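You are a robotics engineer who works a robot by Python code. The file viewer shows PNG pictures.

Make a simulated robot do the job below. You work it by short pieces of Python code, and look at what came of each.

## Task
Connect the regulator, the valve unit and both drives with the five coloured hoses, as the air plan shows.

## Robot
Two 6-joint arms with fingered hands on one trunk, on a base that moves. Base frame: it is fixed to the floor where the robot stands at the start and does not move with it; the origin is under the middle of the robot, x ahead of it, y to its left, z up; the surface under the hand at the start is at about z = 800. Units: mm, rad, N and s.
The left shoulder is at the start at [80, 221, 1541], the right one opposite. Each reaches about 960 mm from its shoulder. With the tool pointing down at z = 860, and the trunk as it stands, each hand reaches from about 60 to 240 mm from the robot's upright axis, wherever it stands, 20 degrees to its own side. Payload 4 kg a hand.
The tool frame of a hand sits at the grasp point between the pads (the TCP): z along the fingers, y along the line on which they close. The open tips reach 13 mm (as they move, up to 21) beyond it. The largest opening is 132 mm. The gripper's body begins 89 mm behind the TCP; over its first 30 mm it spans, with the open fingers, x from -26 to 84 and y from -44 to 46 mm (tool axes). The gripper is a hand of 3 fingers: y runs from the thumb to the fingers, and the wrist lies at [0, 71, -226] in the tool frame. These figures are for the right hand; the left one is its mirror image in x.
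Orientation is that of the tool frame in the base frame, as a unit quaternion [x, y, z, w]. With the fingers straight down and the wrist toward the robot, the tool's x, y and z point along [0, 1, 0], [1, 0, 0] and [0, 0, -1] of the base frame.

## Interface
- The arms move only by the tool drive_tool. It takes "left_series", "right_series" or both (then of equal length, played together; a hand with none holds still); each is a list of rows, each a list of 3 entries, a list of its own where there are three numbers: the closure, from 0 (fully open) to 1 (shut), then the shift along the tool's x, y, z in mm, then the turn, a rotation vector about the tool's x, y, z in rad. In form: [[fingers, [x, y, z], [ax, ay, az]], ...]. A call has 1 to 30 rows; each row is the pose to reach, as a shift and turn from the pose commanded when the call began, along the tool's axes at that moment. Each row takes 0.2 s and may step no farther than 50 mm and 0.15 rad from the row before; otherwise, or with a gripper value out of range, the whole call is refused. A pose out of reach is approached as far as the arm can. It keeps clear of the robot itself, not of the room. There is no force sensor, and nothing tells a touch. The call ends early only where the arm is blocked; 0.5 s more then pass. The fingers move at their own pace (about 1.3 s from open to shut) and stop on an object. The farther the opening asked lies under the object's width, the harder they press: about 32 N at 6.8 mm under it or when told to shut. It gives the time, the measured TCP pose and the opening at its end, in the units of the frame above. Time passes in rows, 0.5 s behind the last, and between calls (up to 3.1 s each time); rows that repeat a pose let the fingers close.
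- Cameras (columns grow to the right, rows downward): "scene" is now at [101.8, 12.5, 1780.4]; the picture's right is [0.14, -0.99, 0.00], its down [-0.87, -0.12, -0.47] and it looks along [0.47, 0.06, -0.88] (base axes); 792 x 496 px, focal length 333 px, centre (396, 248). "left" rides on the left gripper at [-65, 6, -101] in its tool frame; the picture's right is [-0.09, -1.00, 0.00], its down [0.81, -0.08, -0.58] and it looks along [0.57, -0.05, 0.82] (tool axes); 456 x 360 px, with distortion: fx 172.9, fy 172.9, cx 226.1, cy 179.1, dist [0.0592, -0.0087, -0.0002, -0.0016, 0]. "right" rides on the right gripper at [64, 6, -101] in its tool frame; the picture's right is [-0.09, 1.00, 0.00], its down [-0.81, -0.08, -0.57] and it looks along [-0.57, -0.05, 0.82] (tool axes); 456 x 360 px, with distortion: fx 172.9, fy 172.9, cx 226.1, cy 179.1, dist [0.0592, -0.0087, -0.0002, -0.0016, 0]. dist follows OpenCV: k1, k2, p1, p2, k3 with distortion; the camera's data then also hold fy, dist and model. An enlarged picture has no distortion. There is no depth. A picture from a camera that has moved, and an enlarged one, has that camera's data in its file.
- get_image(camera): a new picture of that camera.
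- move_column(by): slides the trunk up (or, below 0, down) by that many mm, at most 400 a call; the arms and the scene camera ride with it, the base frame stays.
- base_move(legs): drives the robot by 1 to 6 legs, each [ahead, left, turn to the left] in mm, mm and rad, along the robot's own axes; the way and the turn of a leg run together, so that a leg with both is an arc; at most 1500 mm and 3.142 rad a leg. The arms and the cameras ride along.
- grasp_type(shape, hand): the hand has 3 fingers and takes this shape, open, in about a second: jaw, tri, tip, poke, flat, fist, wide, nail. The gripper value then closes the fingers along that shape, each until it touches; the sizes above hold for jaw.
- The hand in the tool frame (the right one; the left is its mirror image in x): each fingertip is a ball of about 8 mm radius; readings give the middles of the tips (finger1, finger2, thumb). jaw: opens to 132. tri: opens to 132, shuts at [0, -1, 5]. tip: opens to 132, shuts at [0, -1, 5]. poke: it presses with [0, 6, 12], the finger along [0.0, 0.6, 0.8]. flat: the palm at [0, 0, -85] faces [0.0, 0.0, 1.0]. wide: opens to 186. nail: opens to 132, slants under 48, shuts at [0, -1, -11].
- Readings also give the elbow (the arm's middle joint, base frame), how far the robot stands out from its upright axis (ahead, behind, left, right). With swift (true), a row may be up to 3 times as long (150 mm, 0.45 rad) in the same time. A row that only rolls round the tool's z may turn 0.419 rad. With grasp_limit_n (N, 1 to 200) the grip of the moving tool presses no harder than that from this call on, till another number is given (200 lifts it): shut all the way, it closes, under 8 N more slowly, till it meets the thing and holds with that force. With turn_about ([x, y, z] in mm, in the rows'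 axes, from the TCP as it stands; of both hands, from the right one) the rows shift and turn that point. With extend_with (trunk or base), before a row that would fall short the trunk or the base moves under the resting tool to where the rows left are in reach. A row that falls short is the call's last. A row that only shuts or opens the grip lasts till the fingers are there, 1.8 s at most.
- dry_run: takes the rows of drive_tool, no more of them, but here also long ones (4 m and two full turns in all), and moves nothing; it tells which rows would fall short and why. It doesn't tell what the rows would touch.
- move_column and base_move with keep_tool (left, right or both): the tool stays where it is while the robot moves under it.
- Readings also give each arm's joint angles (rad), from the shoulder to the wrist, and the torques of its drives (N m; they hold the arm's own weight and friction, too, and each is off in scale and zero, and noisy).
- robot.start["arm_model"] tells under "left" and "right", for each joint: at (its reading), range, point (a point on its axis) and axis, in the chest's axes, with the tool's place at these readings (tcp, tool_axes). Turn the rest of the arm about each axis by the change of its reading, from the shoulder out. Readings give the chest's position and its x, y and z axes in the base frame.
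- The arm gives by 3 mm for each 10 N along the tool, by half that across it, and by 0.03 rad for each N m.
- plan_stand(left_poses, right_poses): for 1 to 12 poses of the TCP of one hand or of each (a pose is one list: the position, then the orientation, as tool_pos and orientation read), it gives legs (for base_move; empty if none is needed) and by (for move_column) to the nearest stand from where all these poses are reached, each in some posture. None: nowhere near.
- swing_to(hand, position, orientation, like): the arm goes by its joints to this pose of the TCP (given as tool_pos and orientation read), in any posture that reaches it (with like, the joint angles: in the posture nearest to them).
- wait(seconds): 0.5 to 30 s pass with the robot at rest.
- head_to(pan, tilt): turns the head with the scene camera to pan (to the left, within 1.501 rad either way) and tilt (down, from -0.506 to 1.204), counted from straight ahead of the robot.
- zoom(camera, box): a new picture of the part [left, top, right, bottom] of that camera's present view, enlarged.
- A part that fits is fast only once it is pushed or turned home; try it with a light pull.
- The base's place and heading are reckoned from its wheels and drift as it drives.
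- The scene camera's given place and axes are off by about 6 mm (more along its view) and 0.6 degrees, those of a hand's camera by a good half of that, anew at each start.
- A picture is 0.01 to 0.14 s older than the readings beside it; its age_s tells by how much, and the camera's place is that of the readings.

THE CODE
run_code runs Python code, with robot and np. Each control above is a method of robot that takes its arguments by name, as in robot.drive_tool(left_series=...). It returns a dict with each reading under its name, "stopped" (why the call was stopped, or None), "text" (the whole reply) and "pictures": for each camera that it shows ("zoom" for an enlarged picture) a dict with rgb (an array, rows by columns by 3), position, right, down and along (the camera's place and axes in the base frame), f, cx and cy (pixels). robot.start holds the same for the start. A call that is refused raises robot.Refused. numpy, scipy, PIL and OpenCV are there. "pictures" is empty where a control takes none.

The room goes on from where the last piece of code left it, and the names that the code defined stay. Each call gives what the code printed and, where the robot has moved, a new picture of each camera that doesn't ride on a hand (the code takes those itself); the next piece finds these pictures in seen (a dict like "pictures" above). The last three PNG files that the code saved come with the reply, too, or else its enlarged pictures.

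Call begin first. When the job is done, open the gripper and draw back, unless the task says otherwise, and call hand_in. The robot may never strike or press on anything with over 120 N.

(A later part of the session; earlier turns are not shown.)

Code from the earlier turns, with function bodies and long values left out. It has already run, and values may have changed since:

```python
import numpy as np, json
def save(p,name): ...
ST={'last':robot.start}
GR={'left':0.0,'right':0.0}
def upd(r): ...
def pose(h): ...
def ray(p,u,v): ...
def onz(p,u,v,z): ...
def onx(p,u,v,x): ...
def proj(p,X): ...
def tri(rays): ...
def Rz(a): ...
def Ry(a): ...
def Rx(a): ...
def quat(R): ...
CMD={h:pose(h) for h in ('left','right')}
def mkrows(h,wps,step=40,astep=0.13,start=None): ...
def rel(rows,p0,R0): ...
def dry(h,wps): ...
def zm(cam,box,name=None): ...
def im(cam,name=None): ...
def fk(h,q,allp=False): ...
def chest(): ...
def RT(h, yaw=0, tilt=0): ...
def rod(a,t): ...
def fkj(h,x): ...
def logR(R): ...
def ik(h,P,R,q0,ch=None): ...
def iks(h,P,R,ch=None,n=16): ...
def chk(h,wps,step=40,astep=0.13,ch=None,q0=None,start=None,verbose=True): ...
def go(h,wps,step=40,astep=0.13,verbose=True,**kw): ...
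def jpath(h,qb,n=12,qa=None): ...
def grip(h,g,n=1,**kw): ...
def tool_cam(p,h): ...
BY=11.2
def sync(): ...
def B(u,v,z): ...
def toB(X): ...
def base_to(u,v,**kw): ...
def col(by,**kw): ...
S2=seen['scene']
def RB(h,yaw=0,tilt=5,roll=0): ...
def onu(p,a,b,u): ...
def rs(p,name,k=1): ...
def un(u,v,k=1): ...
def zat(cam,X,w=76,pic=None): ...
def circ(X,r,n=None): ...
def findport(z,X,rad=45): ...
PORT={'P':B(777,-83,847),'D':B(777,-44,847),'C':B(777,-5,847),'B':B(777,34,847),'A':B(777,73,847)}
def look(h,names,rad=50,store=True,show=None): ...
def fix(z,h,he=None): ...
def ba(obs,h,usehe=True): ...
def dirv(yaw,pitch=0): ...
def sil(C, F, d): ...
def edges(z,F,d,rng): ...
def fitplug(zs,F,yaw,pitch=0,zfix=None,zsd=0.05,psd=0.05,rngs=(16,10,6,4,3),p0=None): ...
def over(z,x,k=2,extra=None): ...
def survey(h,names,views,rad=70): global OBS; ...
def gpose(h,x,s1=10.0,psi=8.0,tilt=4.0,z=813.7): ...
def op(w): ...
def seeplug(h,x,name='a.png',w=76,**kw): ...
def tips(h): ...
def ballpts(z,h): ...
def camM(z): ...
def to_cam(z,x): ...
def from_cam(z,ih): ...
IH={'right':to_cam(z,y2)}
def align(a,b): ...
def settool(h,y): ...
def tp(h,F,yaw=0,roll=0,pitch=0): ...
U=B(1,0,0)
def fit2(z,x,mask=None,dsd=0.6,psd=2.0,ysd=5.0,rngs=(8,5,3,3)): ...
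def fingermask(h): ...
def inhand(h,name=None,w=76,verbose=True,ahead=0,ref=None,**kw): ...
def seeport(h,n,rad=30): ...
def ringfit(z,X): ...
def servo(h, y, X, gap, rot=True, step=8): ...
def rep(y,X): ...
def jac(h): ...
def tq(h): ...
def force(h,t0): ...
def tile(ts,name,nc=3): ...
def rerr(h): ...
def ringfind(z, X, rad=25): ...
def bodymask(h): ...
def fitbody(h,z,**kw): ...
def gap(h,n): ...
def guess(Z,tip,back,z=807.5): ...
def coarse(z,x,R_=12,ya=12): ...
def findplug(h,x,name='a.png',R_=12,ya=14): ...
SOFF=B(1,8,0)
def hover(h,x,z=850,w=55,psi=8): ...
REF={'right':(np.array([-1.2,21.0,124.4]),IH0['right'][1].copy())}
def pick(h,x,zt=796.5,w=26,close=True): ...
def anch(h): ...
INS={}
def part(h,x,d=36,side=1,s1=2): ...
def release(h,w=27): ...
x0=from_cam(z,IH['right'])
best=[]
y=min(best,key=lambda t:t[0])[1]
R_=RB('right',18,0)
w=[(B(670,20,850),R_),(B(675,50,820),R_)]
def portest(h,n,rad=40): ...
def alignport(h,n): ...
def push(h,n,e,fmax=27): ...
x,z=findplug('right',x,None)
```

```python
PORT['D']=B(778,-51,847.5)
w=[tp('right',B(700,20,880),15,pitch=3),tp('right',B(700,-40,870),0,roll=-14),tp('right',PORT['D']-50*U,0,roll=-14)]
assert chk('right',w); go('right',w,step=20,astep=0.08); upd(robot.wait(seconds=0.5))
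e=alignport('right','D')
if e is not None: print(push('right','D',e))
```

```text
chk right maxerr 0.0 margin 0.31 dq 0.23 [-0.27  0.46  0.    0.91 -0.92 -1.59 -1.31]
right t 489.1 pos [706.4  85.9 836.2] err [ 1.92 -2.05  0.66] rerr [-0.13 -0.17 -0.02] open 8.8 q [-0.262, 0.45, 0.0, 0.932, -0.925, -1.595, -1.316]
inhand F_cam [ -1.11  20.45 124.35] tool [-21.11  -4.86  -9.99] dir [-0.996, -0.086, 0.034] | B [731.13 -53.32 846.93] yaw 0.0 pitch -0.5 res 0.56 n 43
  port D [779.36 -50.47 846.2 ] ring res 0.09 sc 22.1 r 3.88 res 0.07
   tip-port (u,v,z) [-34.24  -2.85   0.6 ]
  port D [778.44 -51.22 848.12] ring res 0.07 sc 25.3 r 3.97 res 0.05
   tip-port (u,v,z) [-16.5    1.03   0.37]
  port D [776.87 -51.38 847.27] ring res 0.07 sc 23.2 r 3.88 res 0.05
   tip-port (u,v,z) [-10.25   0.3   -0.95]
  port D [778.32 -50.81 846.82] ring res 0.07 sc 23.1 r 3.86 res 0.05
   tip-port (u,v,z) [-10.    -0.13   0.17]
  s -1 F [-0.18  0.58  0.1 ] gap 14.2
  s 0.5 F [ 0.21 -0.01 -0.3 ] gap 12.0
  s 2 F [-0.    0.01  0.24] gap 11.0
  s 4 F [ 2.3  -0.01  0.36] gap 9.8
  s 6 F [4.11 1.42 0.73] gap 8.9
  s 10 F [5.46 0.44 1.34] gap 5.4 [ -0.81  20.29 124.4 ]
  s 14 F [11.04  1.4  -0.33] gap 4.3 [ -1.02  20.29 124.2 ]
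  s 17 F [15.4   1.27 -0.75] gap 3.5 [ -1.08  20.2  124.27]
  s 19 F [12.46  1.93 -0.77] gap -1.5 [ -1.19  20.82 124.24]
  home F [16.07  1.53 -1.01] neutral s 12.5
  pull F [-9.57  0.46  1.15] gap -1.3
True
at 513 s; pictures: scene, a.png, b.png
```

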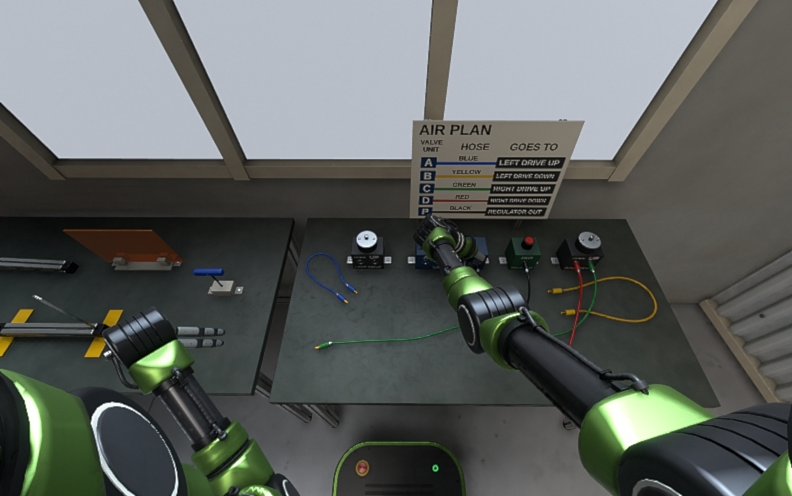

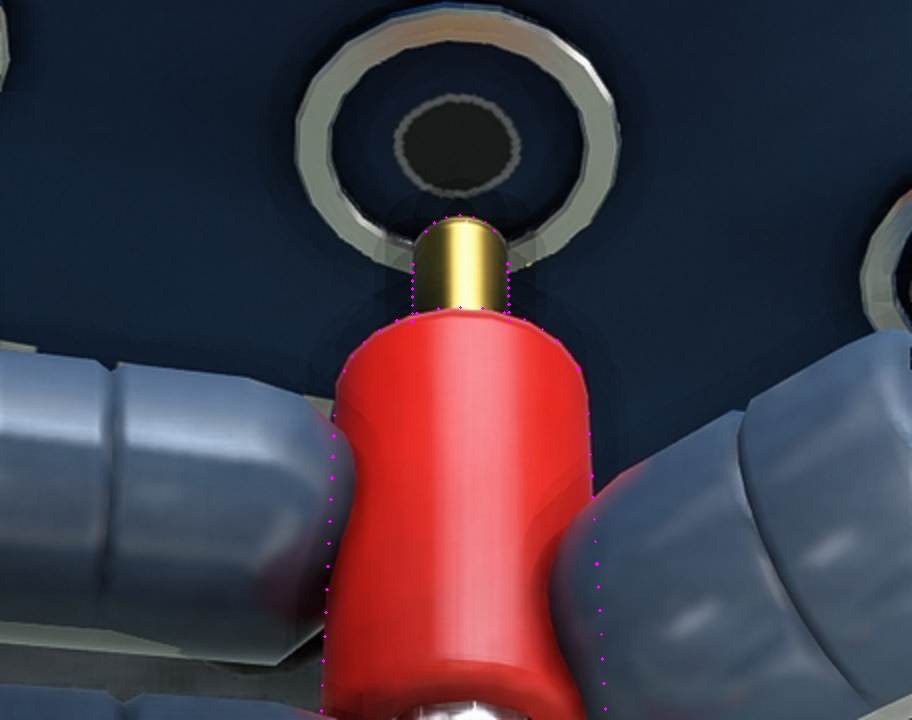

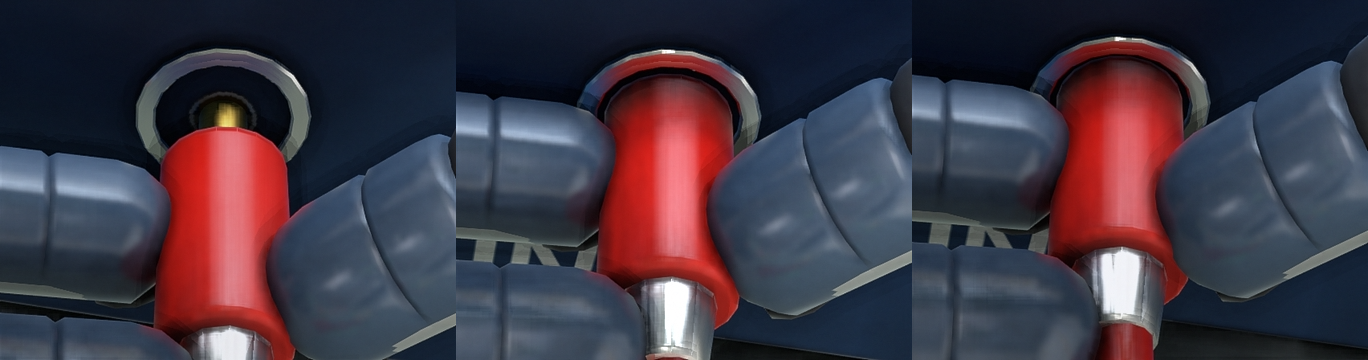

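```python
release('right')
w=[(B(560,-100,940),RB('right',30,10))]; assert chk('right',w); go('right',w)
base_to(110,240)
S=im('scene'); Z=zm('scene',[320,230,460,370],'b.png')
```

```text
chk right maxerr 0.0 margin 0.32 dq 0.25 [-0.03 -0.18  0.    2.09 -0.54 -1.42 -2.05]
right t 517.6 pos [571.1  10.5 941.8] err [ 2.34 -0.18  1.8 ] rerr [ 0.21 -0.09 -0.17] open 28.4 q [-0.024, -0.185, 0.0, 2.096, -0.532, -1.422, -2.053]
base None [61.0, 259.7, 0.191] [110.28 242.91   0.  ] 519.6 head pan, tilt: [0.0, 0.951]
at 520 s; pictures: scene, b.png
```

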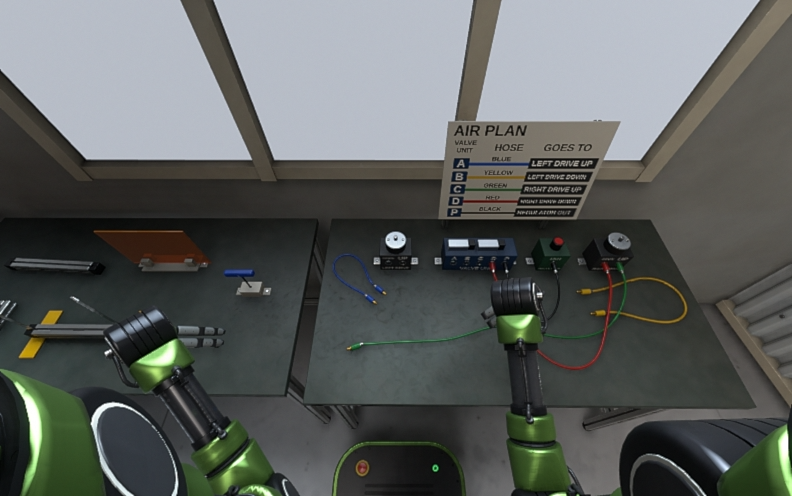

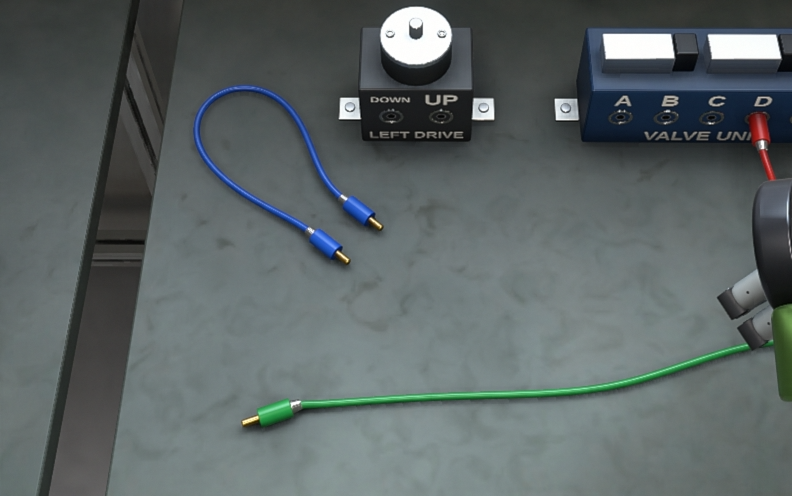

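```python
x=guess(Z,(243,424),(301,405))
hover('right',x,z=850,w=50)
x,z=findplug('right',x,'c.png')
pick('right',x);
```

```text
guess [525.19 369.73 807.5 ] yaw 108.8 len 46.4
chk right maxerr 0.0 margin 0.29 dq 0.09 [-0.82  0.08  0.    1.55 -0.27 -0.99 -2.71]
right t 522.6 pos [453.8 451.8 849.7] err [-0.21  3.85 -0.3 ] rerr [-0.2  -0.16 -0.21] open 49.9 q [-0.831, 0.08, 0.0, 1.555, -0.281, -0.991, -2.702]
plug [525.31 373.4  807.51] yaw 109.3 pitch -0.0 res 0.48 shift [-0.07 -0.1   0.01]
  total shift [0.11 3.67 0.01] 0.5
 dz 22 offset [ 2.47  2.44 18.29] yaw diff -1.0 res 0.40
 dz 8 offset [-2.88 -0.56  7.11] yaw diff -0.5 res 0.29
 touch [-2.71 -1.4  -3.61] 797.4
inhand F_cam [ -1.29  19.44 124.28] tool [-18.57  -3.97 -10.61] dir [-0.996, -0.092, -0.0] | B [523.99 373.85 837.44] yaw 111.9 pitch 0.1 res 0.51 n 45
inhand F_cam [ -0.79  19.41 123.69] tool [-18.33  -3.46 -11.08] dir [-0.997, -0.075, -0.001] | B [523.78 373.58 838.01] yaw 112.9 pitch 0.1 res 0.68 n 46
 opening 10.0 [[11.5, 11.3, -11.5], [-11.8, 11.9, -11.0], [0.2, -13.0, -14.4]]
at 534 s; pictures: scene, c.png, a.png
```

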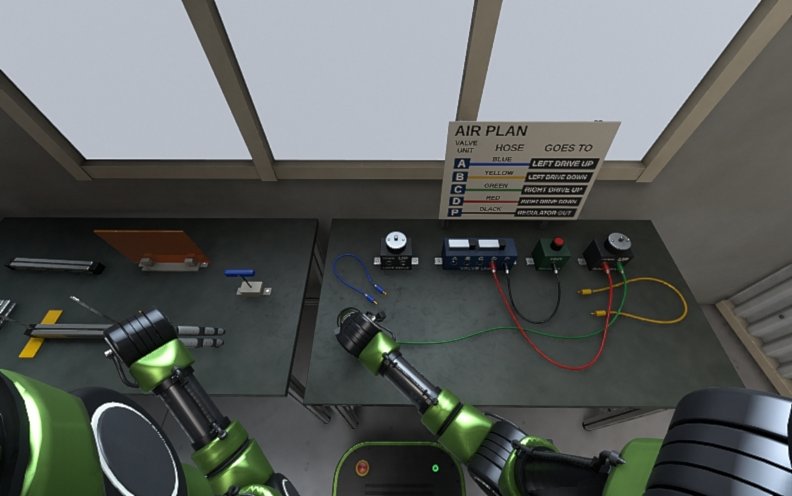

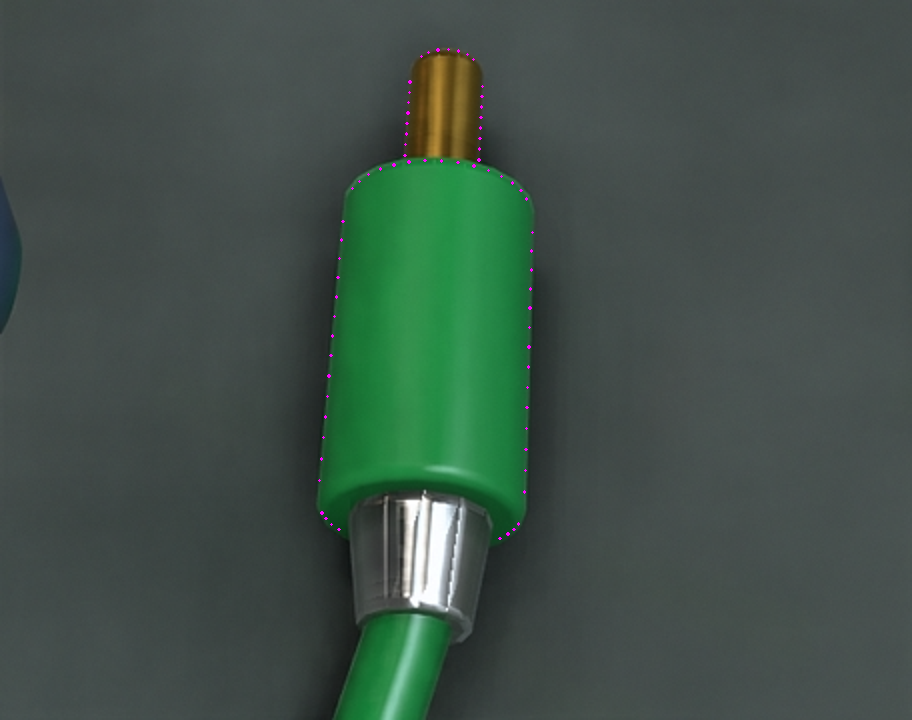

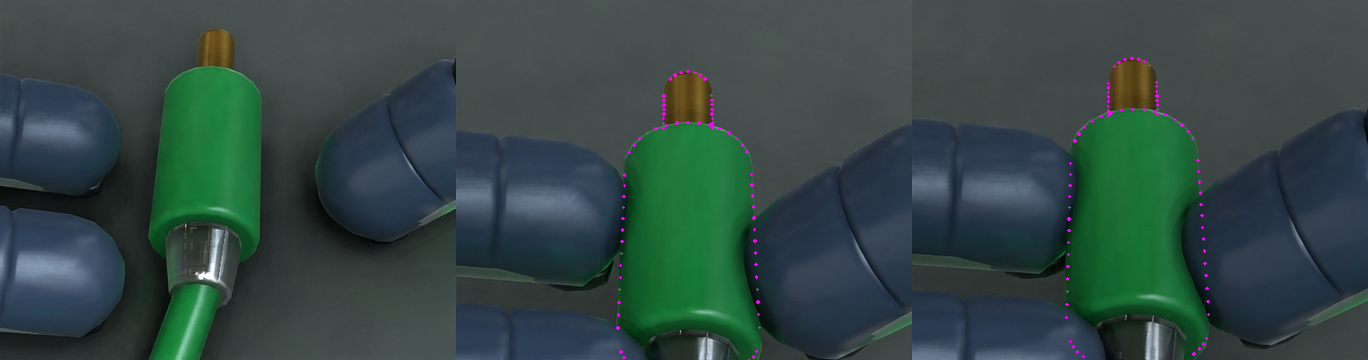

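```python
PORT['C']=B(778,-11,847)
w=[tp('right',B(540,350,880),100,pitch=5),tp('right',B(600,220,940),50,pitch=15),tp('right',B(620,60,950),10,pitch=18)]
assert chk('right',w); go('right',w,step=20,astep=0.08); upd(robot.wait(seconds=0.5))
zm('scene',[380,230,700,410],'a.png')
w=[tp('right',B(660,0,890),0,roll=-14,pitch=6),tp('right',PORT['C']-50*U,0,roll=-14)]
assert chk('right',w); go('right',w,step=20,astep=0.08); upd(robot.wait(seconds=0.5))
y,z=inhand('right',ref=anch('right'),dsd=0.3); rs(im('right'),'b.png',2); X,ok=portest('right','C',rad=90)
```

```text
chk right maxerr 0.0 margin 0.40 dq 0.10 [-0.29 -0.09  0.    1.95 -0.73 -1.58 -1.53]
right t 539.9 pos [582.4 180.2 933.3] err [-0.13  4.13 -0.45] rerr [-0.43 -0.18  0.04] open 10.0 q [-0.297, -0.091, 0.0, 1.955, -0.742, -1.581, -1.527]
chk right maxerr 0.0 margin 0.32 dq 0.30 [-0.18  0.44  0.    0.93 -0.93 -1.55 -1.37]
right t 542.7 pos [699.5 127.1 837.2] err [1.29 0.74 1.44] rerr [-0.36 -0.17  0.04] open 9.9 q [-0.18, 0.428, 0.0, 0.972, -0.939, -1.566, -1.382]
inhand F_cam [ -0.5   19.6  124.45] tool [-19.07  -4.31 -10.13] dir [-0.997, -0.075, -0.0] | B [730.41 -11.38 847.64] yaw 0.1 pitch 0.1 res 0.93 n 47
  port C [777.26 -13.24 846.82] ring res 0.08 sc 20.1 r 3.90 res 0.05
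at 543 s; pictures: scene, a.png, b.png
```

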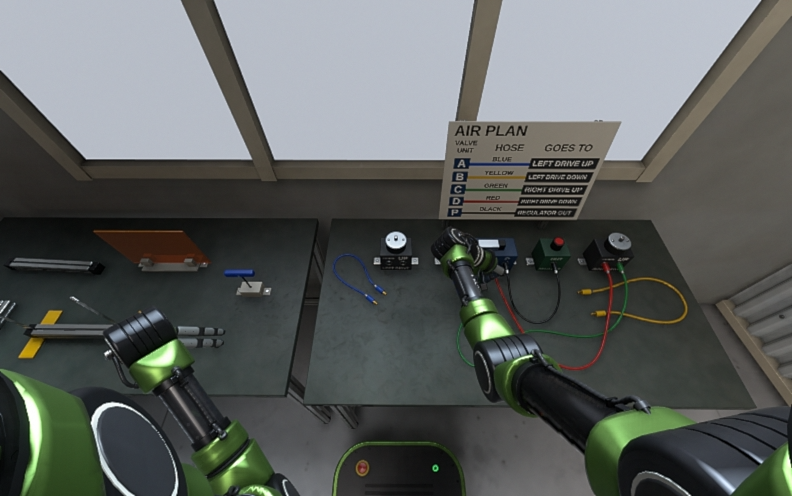

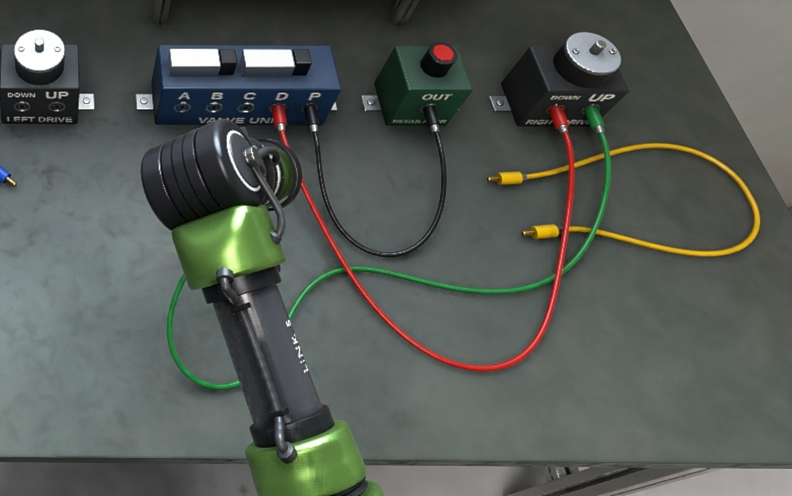

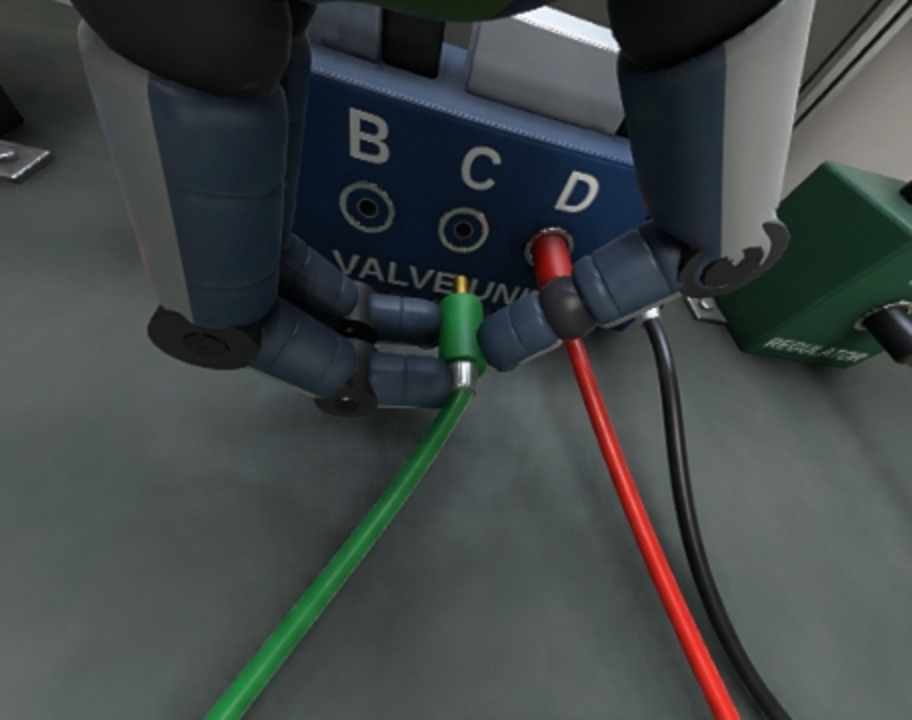

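```python
PORT['C']=X
e=alignport('right','C'); y,z=inhand('right','b.png',ref=anch('right'),dsd=1.0)
```

```text
inhand F_cam [ -0.48  19.61 124.54] tool [-19.13  -4.29 -10.07] dir [-0.997, -0.079, 0.0] | B [730.47 -11.37 847.58] yaw -0.2 pitch 0.1 res 0.70 n 44
  port C [777.37 -13.24 846.75] ring res 0.08 sc 20.6 r 3.92 res 0.05
   tip-port (u,v,z) [-32.9    1.83   0.84]
  port C [777.18 -13.69 847.76] ring res 0.07 sc 23.6 r 3.94 res 0.04
   tip-port (u,v,z) [-18.64   0.18  -1.35]
  port C [777.65 -12.7  847.12] ring res 0.06 sc 25.2 r 3.88 res 0.07
   tip-port (u,v,z) [-9.35  0.03 -0.15]
inhand F_cam [ -0.54  19.04 121.91] tool [-17.75  -4.84 -11.4 ] dir [-0.998, -0.07, 0.009] | B [752.35 -12.28 848.73] yaw 0.3 pitch -0.5 res 0.56 n 49
at 546 s; pictures: scene, a.png, b.png
```

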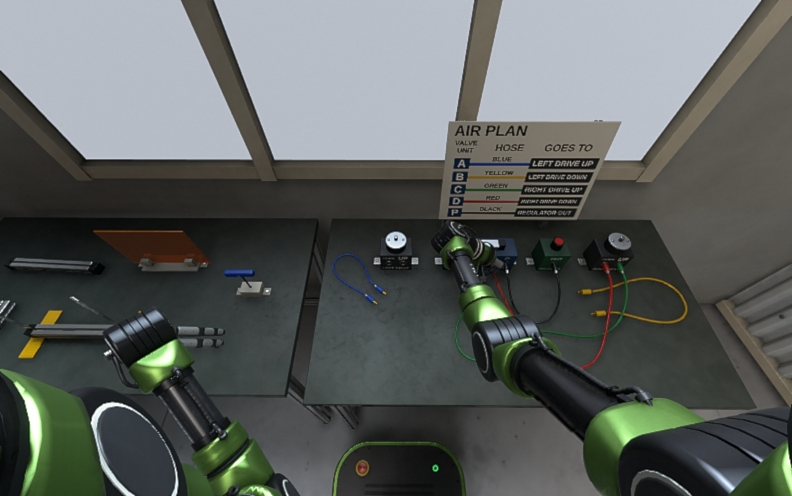

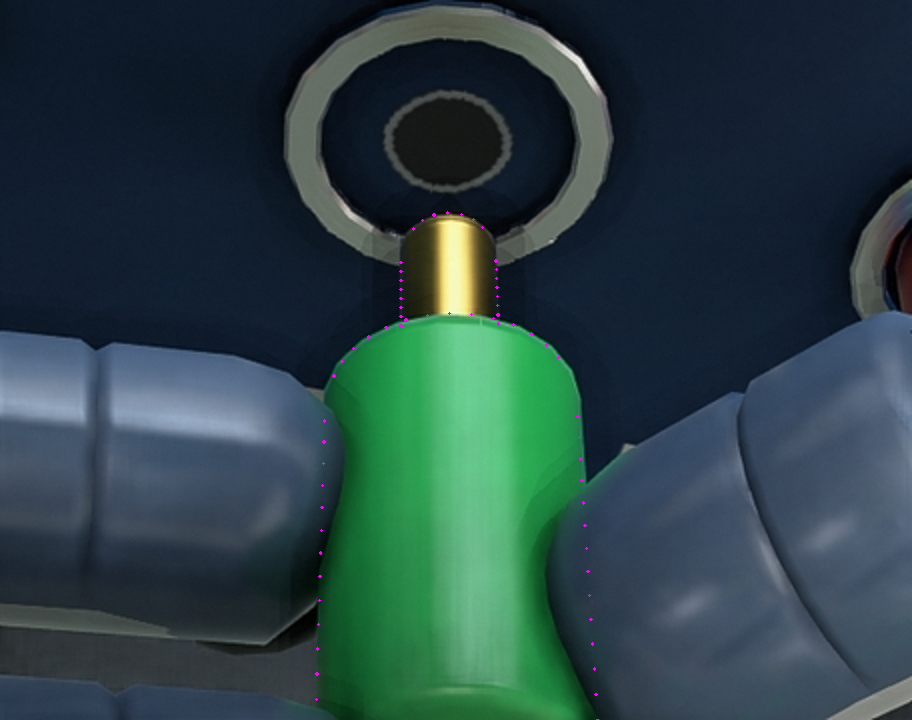

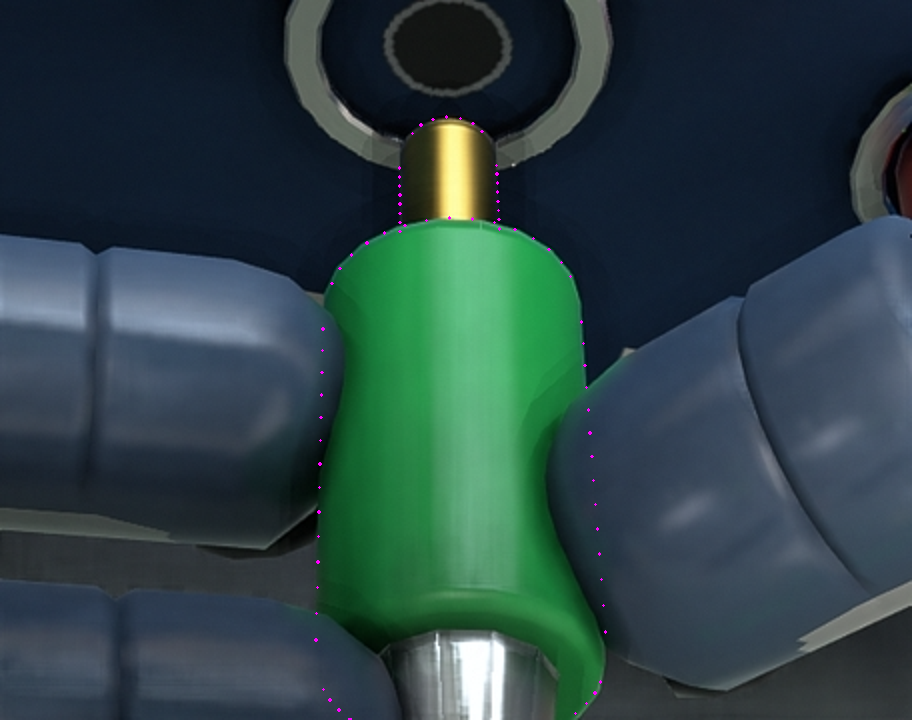

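```python
NZ={'right':camM(z).T@pose('right')[1][:,2]}; print(NZ)
def anch(h):
    F_,d=IH[h]; return (F_*((REF[h][0]@NZ[h])+0.3)/(F_@NZ[h]),d)
y,z=inhand('right',ahead=8,ref=anch('right'),dsd=0.3); X,ok=portest('right','C'); e=rep(y,X)
print(push('right','C',e))
```

```text
{'right': array([-0.01, -0.57,  0.82])}
inhand F_cam [ -0.51  19.39 123.44] tool [-18.91  -4.89 -10.35] dir [-0.997, -0.074, 0.007] | B [753.52 -12.5  847.7 ] yaw 0.1 pitch -0.4 res 0.71 n 45
  port C [777.69 -12.7  847.08] ring res 0.06 sc 23.1 r 3.89 res 0.05
   tip-port (u,v,z) [-10.17   0.22   0.52]
  s -1 F [-0.08 -0.21  0.53] gap 13.5
  s 0.5 F [ 0.35 -0.74 -0.2 ] gap 12.1
  s 2 F [ 0.12 -0.69  0.07] gap 11.0
  s 4 F [ 1.39 -1.12  1.31] gap 9.9
  s 6 F [ 3.81 -0.82  0.85] gap 8.6
  s 10 F [4.22 0.27 0.72] gap 5.2 [ -0.25  19.12 123.28]
  s 14 F [ 9.54 -0.41  0.74] gap 4.0 [ -0.39  19.02 123.25]
  s 17 F [13.58 -0.97  0.56] gap 3.3 [ -0.33  19.17 123.29]
  s 19 F [10.21 -0.34  1.14] gap -1.4 [ -0.51  19.62 123.24]
  home F [10.89 -0.52  1.24] neutral s 15.1
  pull F [-5.79  0.74  2.75] gap -1.3
True
at 562 s; pictures: scene, b.png
```

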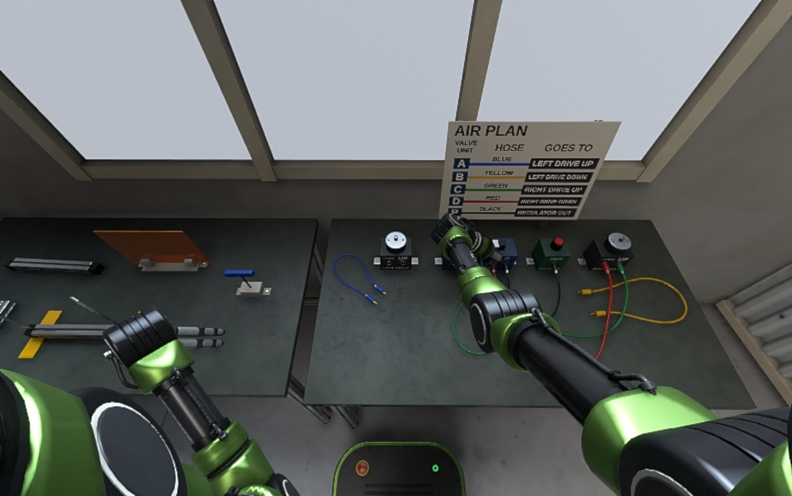

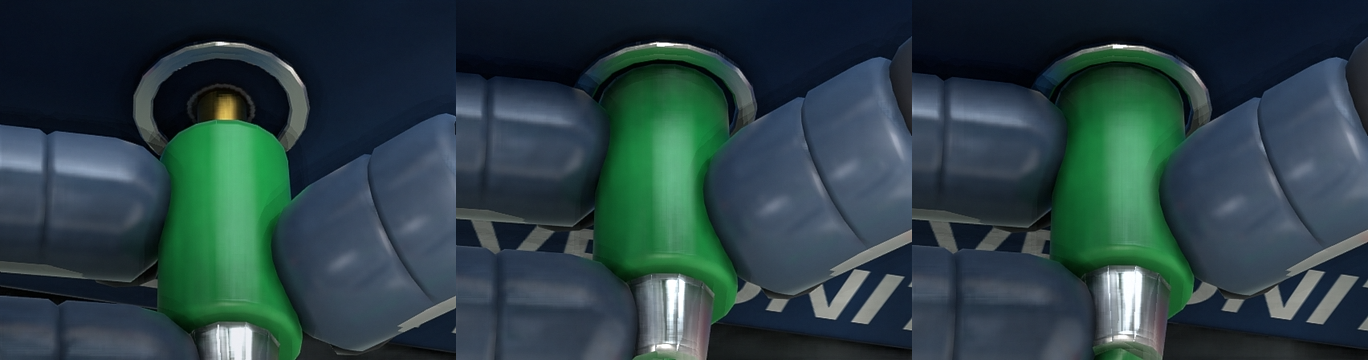

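```python
print('wall',toB(onz(S2,656,300,0)),toB(onz(S2,735,415,0)),'foot',toB(onz(S2,520,427,0)))
release('right'); rs(im('right'),'a.png',2)
w=[(B(560,-30,950),RB('right',30,10))]; assert chk('right',w); go('right',w)
base_to(110,-340)
S=im('scene'); Z=zm('scene',[330,240,470,350],'b.png')
```

```text
wall [ 1075.37 -1540.81    -0.  ] [  485.52 -1642.24     0.  ] foot [ 433.18 -632.81    0.  ]
chk right maxerr 0.0 margin 0.36 dq 0.25 [ 0.02 -0.19  0.    2.12 -0.51 -1.42 -2.1 ]
right t 567.4 pos [556.7  81.4 950.2] err [1.54 2.06 0.2 ] rerr [-0.34 -0.31  0.03] open 27.7 q [0.016, -0.192, 0.0, 2.126, -0.518, -1.419, -2.101]
base None [179.2, -306.3, 0.199] [ 116.29 -335.27    0.  ] 570.6 head pan, tilt: [0.0, 0.951]
at 571 s; pictures: scene, a.png, b.png
```

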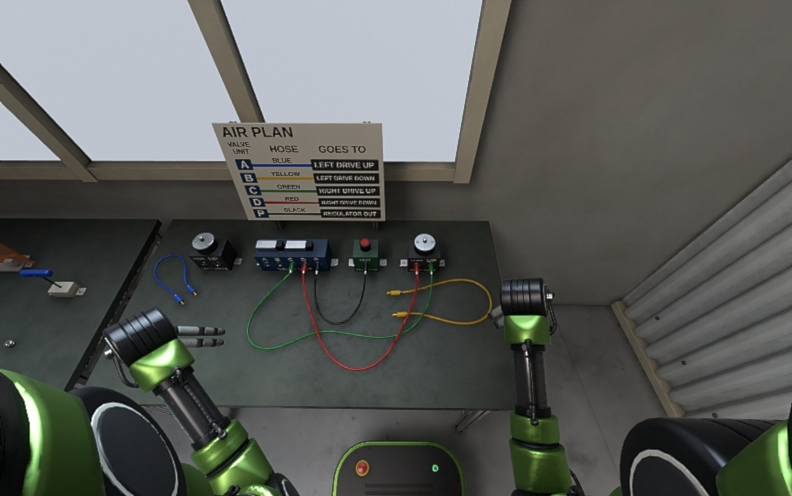

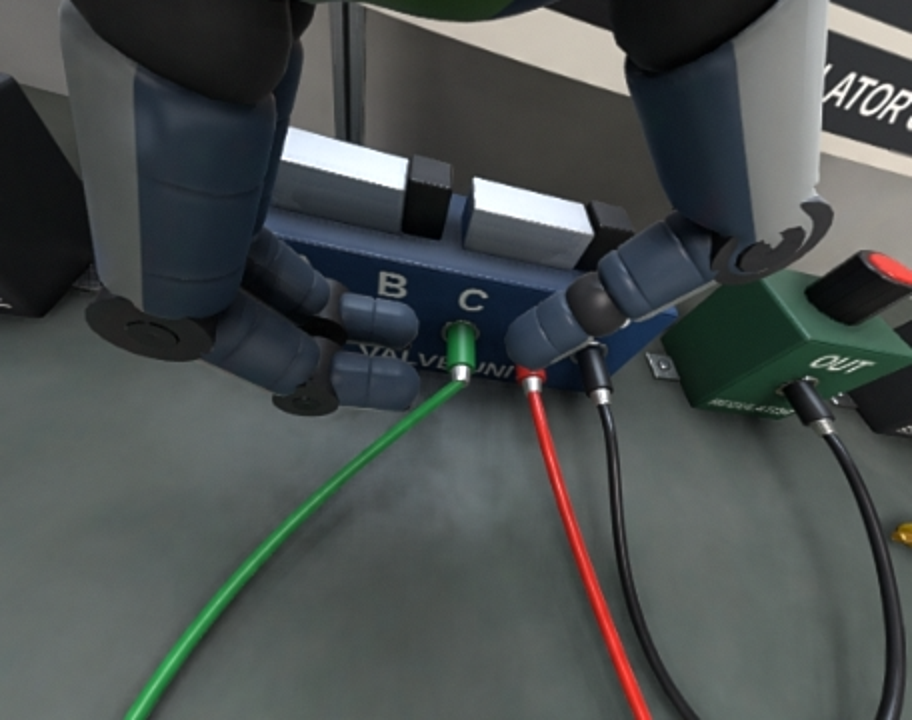

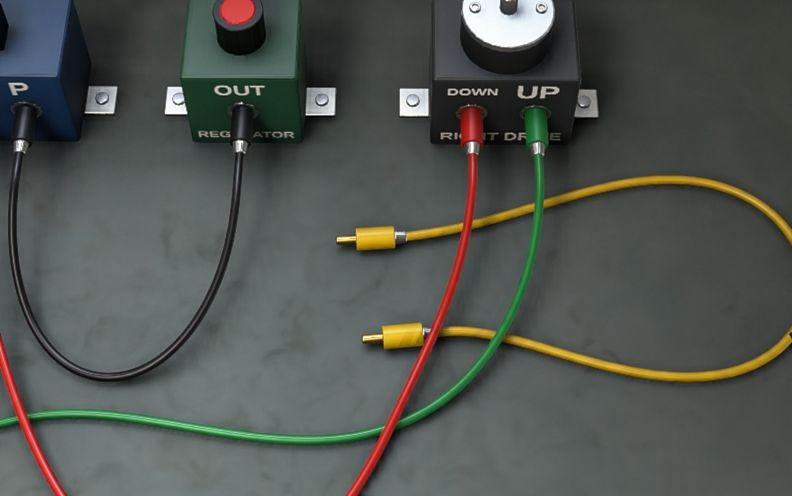

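```python
xf=guess(Z,(336,240),(406,237)); xn=guess(Z,(362,339),(432,333))
upd(robot.grasp_type(shape='jaw',hand='right')); GR['right']=0; grip('right',op(55),grasp_limit_n=200)
w=[(B(600,-400,930),RB('right',60,5))]; assert chk('right',w); go('right',w)
hover('right',xn,z=875,psi=-8)
xn,z=findplug('right',xn,'a.png',R_=16); rs(im('right'),'b.png',2)
```

```text
guess [ 699.13 -312.27  807.5 ] yaw 92.9 len 47.2
guess [ 628.21 -329.57  807.5 ] yaw 95.4 len 45.4
chk right maxerr 0.0 margin 0.47 dq 0.10 [-0.48  0.    0.    1.88 -0.54 -1.42 -2.15]
right t 576.3 pos [ 667.5 -273.5  932. ] err [1.23 2.34 2.  ] rerr [-0.23  0.04  0.06] open 55.0 q [-0.482, 0.0, 0.0, 1.888, -0.541, -1.428, -2.154]
chk right maxerr 0.0 margin 0.49 dq 0.10 [-0.51  0.1   0.    1.61 -0.39 -1.12 -2.52]
right t 577.7 pos [ 686.5 -221.7  876.5] err [0.13 2.98 1.5 ] rerr [-0.31 -0.19  0.16] open 55.0 q [-0.518, 0.093, 0.0, 1.621, -0.394, -1.127, -2.517]
plug [ 627.98 -328.58  807.51] yaw 95.6 pitch -0.0 res 0.50 shift [0.04 0.   0.01]
  total shift [-0.23  0.99  0.01] 0.2
at 578 s; pictures: scene, a.png, b.png
```

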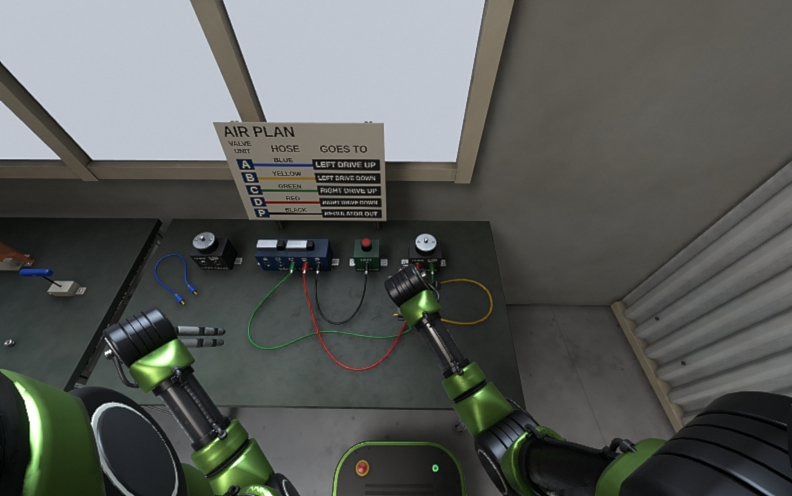

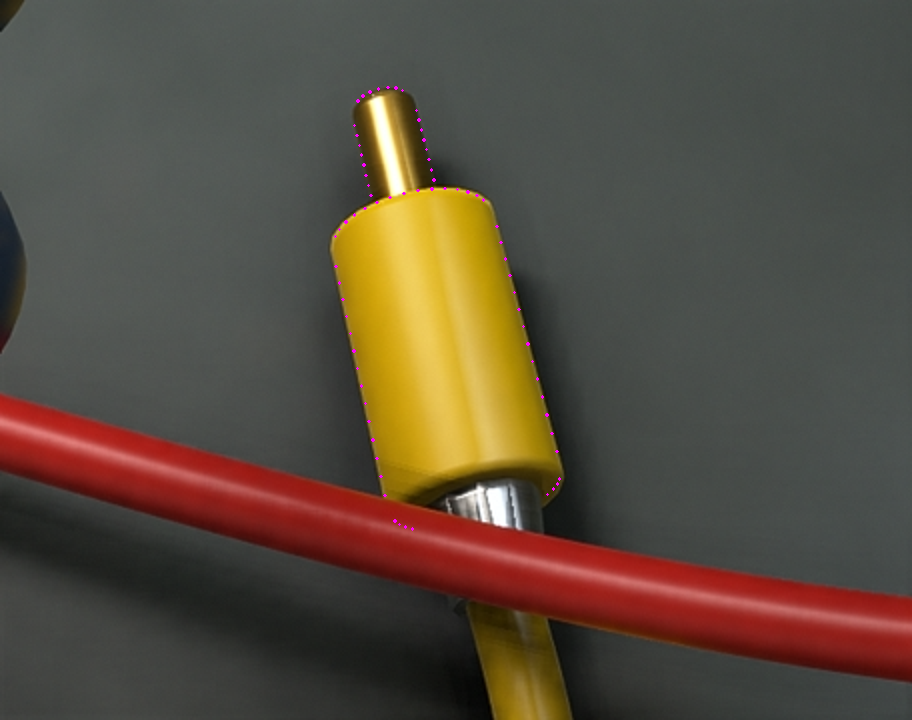

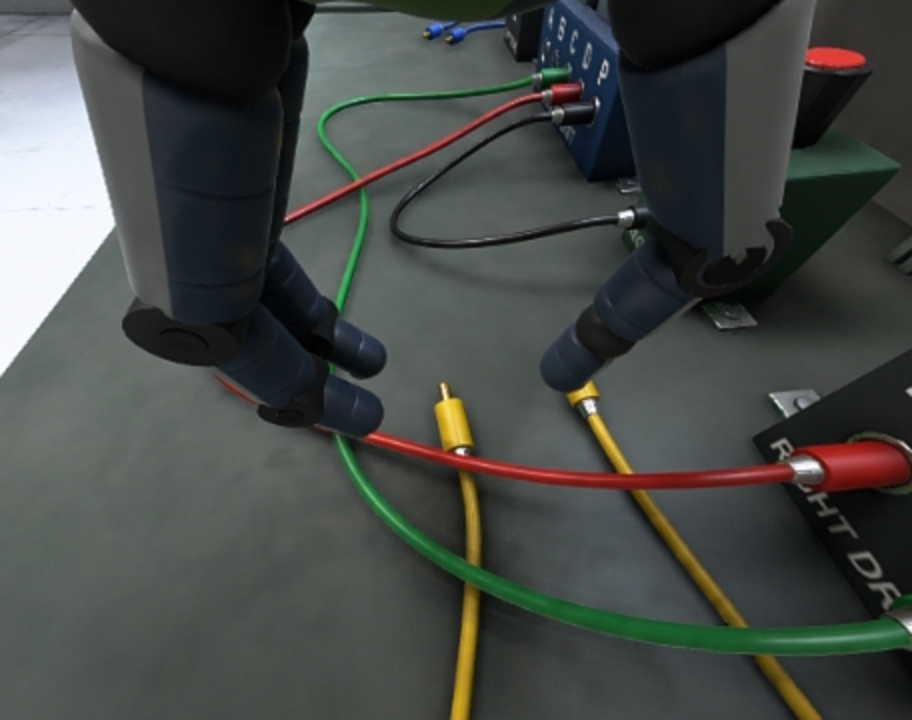

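```python
d=dirv(xn[3]); l=np.array([-d[1],d[0],0]); R=Rz(xn[3]-10)@RT('right',0,0); P=xn[:3]-3.5*d-1*l+R@[0,3,0]; P[2]=813.5
w=[(P+[0,0,30],R,op(26))]; assert chk('right',w+[(P,R),(P+B(0,60,0),R)]); go('right',w); go('right',[(P,R)],step=6)
T=[np.rot90(zat('right',xn[:3]-5*d,w=120)['rgb'],2)]
r=grip('right',1.0,grasp_limit_n=5); print(r['right_opening'],r['right_fingertips'])
T.append(np.rot90(zat('right',xn[:3]-5*d,w=120)['rgb'],2))
go('right',[(P+[0,0,1.5],R),(P+B(0,60,1.5),R)],step=6)
T.append(np.rot90(zat('right',xn[:3]-5*d+B(0,60,0),w=120)['rgb'],2)); tile(T,'a.png')
grip('right',op(28),grasp_limit_n=200); go('right',[(P+B(0,45,60),R,op(55))],step=10); upd(robot.wait(seconds=0.5))
rs(im('right'),'b.png',2)
```

```text
chk right maxerr 0.0 margin 0.62 dq 0.14 [-0.67  0.23  0.    1.25 -0.55 -1.01 -2.21]
right t 578.9 pos [ 680.3 -199.9  844.8] err [1.47 3.87 1.3 ] rerr [-0.32 -0.02  0.24] open 29.9 q [-0.569, 0.122, 0.0, 1.494, -0.461, -1.073, -2.388]
right t 580.4 pos [ 678.8 -200.6  815.4] err [-0.03  3.17  1.9 ] rerr [-0.24 -0.1   0.24] open 25.2 q [-0.571, 0.127, 0.0, 1.4, -0.485, -0.993, -2.34]
6.6 [[12.0, 13.1, 6.1], [-12.1, 12.5, 5.4], [-0.5, -12.9, 4.2]]
right t 584.6 pos [ 665.2 -143.4  816.3] err [-1.98  1.51  1.3 ] rerr [-0.32 -0.02  0.24] open 6.5 q [-0.679, 0.227, 0.0, 1.272, -0.548, -1.023, -2.211]
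right t 587.6 pos [ 670.5 -158.6  873.9] err [0.41 1.02 0.4 ] rerr [-0.24 -0.1   0.24] open 54.0 q [-0.651, 0.187, 0.0, 1.496, -0.487, -1.168, -2.339]
at 588 s; pictures: scene, a.png, b.png
```

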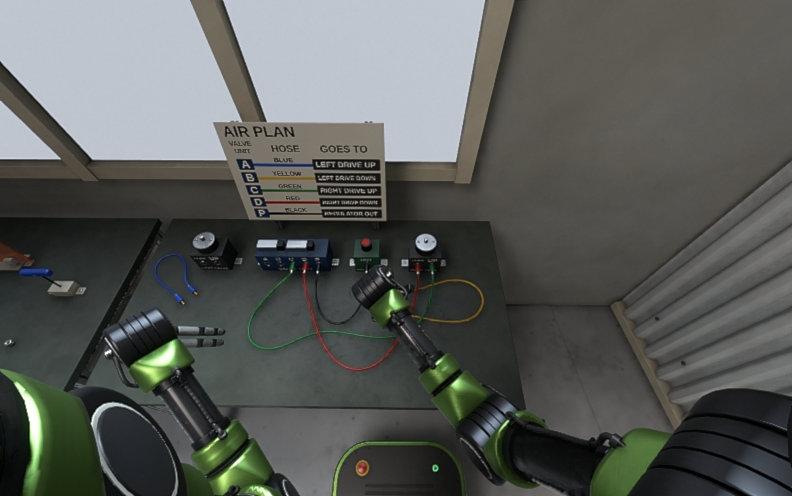

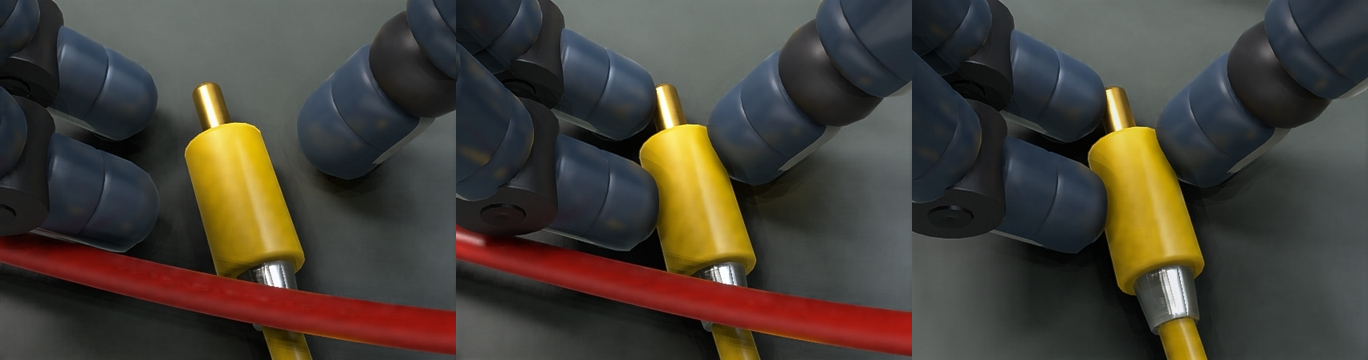

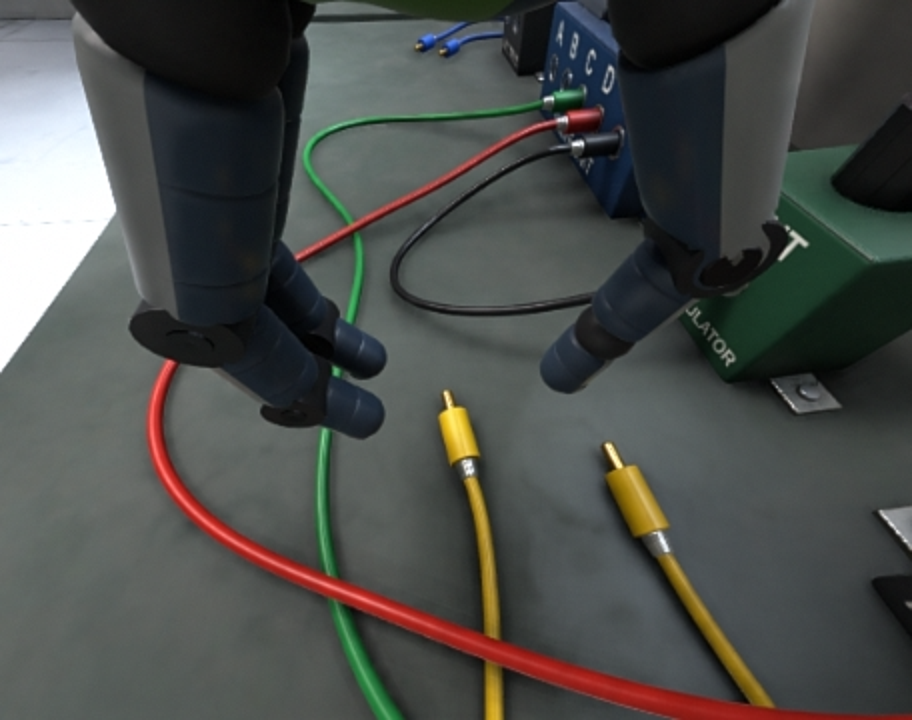

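```python
pf=fix(im('right'),'right'); SO=SOFF; SOFF=0*SO; xf=guess(pf,un(607,444,2),un(662,553,2)); SOFF=SO
go('right',[(CMD['right'][0]+[0,0,10],None)],verbose=False)
upd(robot.grasp_type(shape='nail',hand='right')); GR['right']=0; grip('right',op(45))
hover('right',xf,z=860,w=45)
xf,z=findplug('right',xf,'c.png')
pick('right',xf);
```

```text
guess [ 701.59 -313.61  807.5 ] yaw 93.2 len 47.3
chk right maxerr 0.0 margin 0.17 dq 0.17 [-0.44  0.29  0.    1.31 -0.2  -0.93 -2.83]
right t 593.0 pos [ 754.3 -187.8  860.7] err [-0.59  2.55  0.7 ] rerr [-0.19  0.13  0.01] open 44.0 q [-0.445, 0.284, 0.0, 1.323, -0.204, -0.937, -2.824]
plug [ 699.93 -310.09  807.51] yaw 93.8 pitch -0.0 res 0.48 shift [-0.06  0.22  0.01]
  total shift [-1.66  3.52  0.01] 0.6
 dz 22 offset [ 3.29  1.14 21.4 ] yaw diff -1.1 res 0.51
 dz 8 offset [-1.01 -0.4   6.94] yaw diff -1.1 res 0.45
 touch [ 0.68 -0.99 -2.27] 797.6
inhand F_cam [ -1.02  21.07 124.61] tool [-21.75  -5.12 -10.09] dir [-0.996, -0.085, 0.011] | B [ 701.66 -309.8   838.47] yaw 96.7 pitch -0.9 res 0.50 n 51
inhand F_cam [ -0.52  21.54 124.33] tool [-22.03  -4.62 -10.7 ] dir [-0.997, -0.076, 0.006] | B [ 701.36 -309.56  839.07] yaw 97.2 pitch -0.7 res 0.51 n 48
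 opening 8.9 [[11.7, 11.0, -11.0], [-11.7, 12.1, -11.2], [0.2, -13.2, -12.4]]
at 604 s; pictures: scene, c.png, a.png
```

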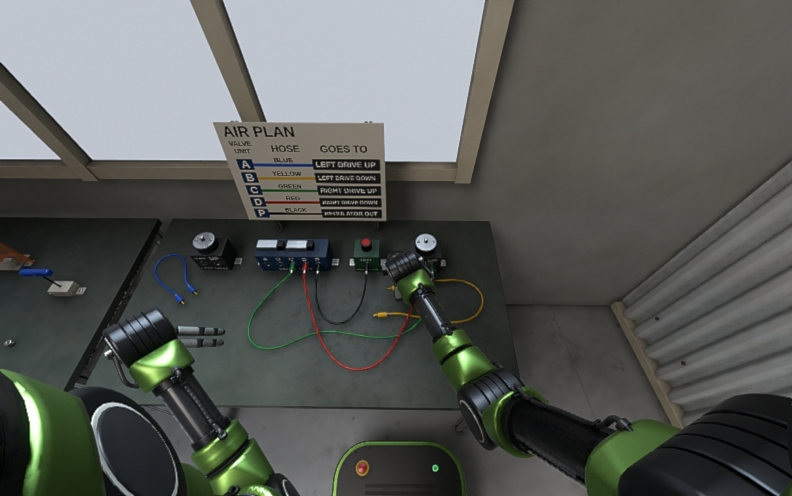

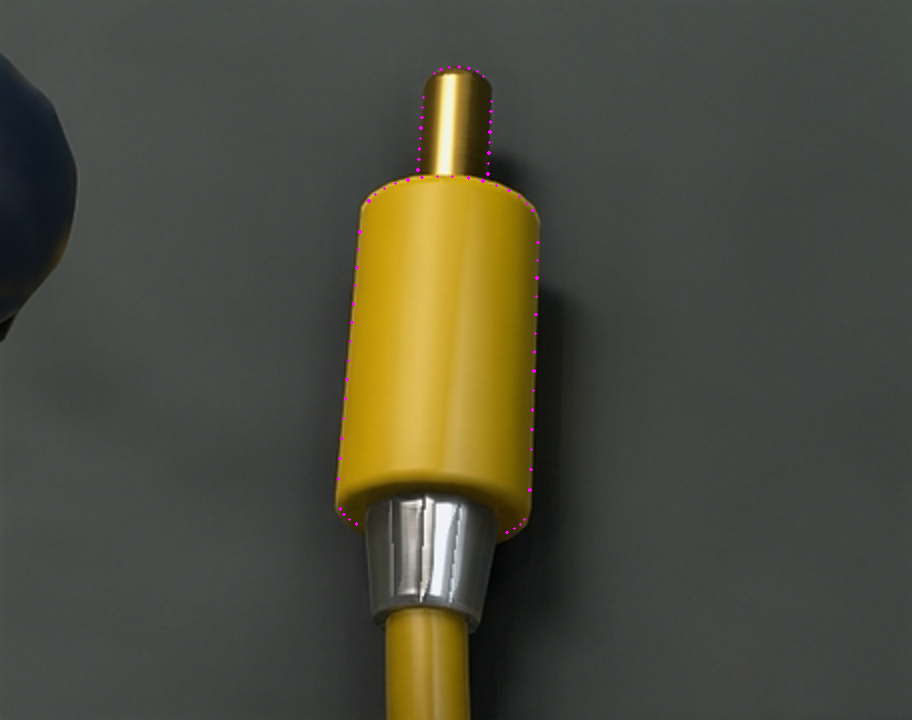

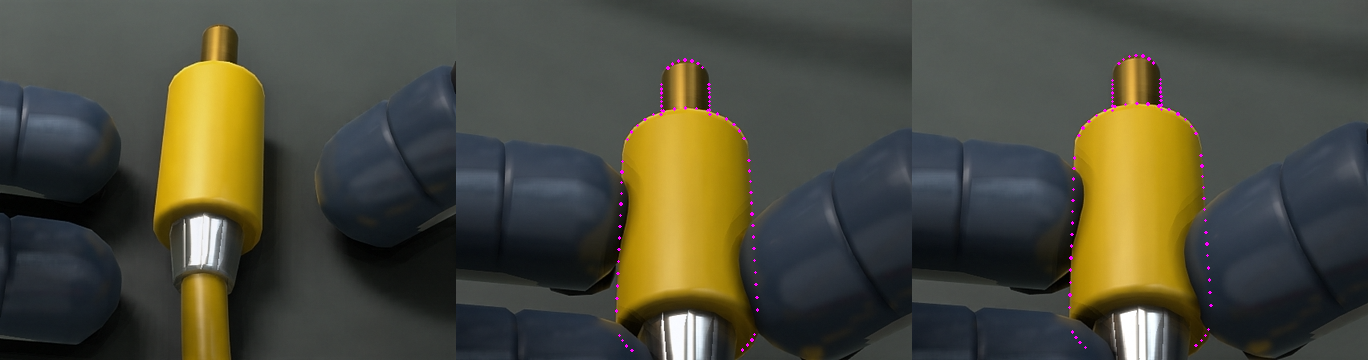

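```python
w=[tp('right',B(695,-305,885),90,pitch=5),tp('right',B(690,-270,895),80,pitch=8)]
assert chk('right',w); go('right',w,step=15,astep=0.08)
base_to(110,-180); upd(robot.wait(seconds=0.5))
zm('scene',[300,230,580,405],'a.png')
y,z=inhand('right',ref=anch('right'),dsd=0.3)
base_to(110,-60); upd(robot.wait(seconds=0.5))
zm('scene',[330,230,610,405],'b.png')
y,z=inhand('right',ref=anch('right'),dsd=0.3)
```

```text
chk right maxerr 0.0 margin 0.25 dq 0.15 [-0.52  0.26  0.    1.41 -0.35 -1.03 -2.38]
right t 606.3 pos [ 727.1 -149.4  881.4] err [0.31 2.02 0.23] rerr [-0.26  0.05 -0.17] open 8.9 q [-0.529, 0.258, 0.0, 1.414, -0.356, -1.035, -2.374]
base None [143.0, -160.1, 0.197] [ 109.18 -184.83    0.  ] 608.3 head pan, tilt: [0.0, 0.951]
inhand F_cam [ -0.54  21.77 125.13] tool [-21.72  -4.08 -10.06] dir [-0.997, -0.076, 0.003] | B [ 684.16 -119.8   894.86] yaw 79.7 pitch 7.9 res 0.62 n 47
base None [118.5, -41.7, 0.201] [108.14 -63.92   0.  ] 610.9 head pan, tilt: [0.0, 0.951]
inhand F_cam [ -0.51  21.75 125.2 ] tool [-21.38  -5.35 -11.38] dir [-0.997, -0.077, 0.006] | B [686.86   2.91 896.03] yaw 79.7 pitch 7.8 res 0.42 n 48
at 611 s; pictures: scene, a.png, b.png
```

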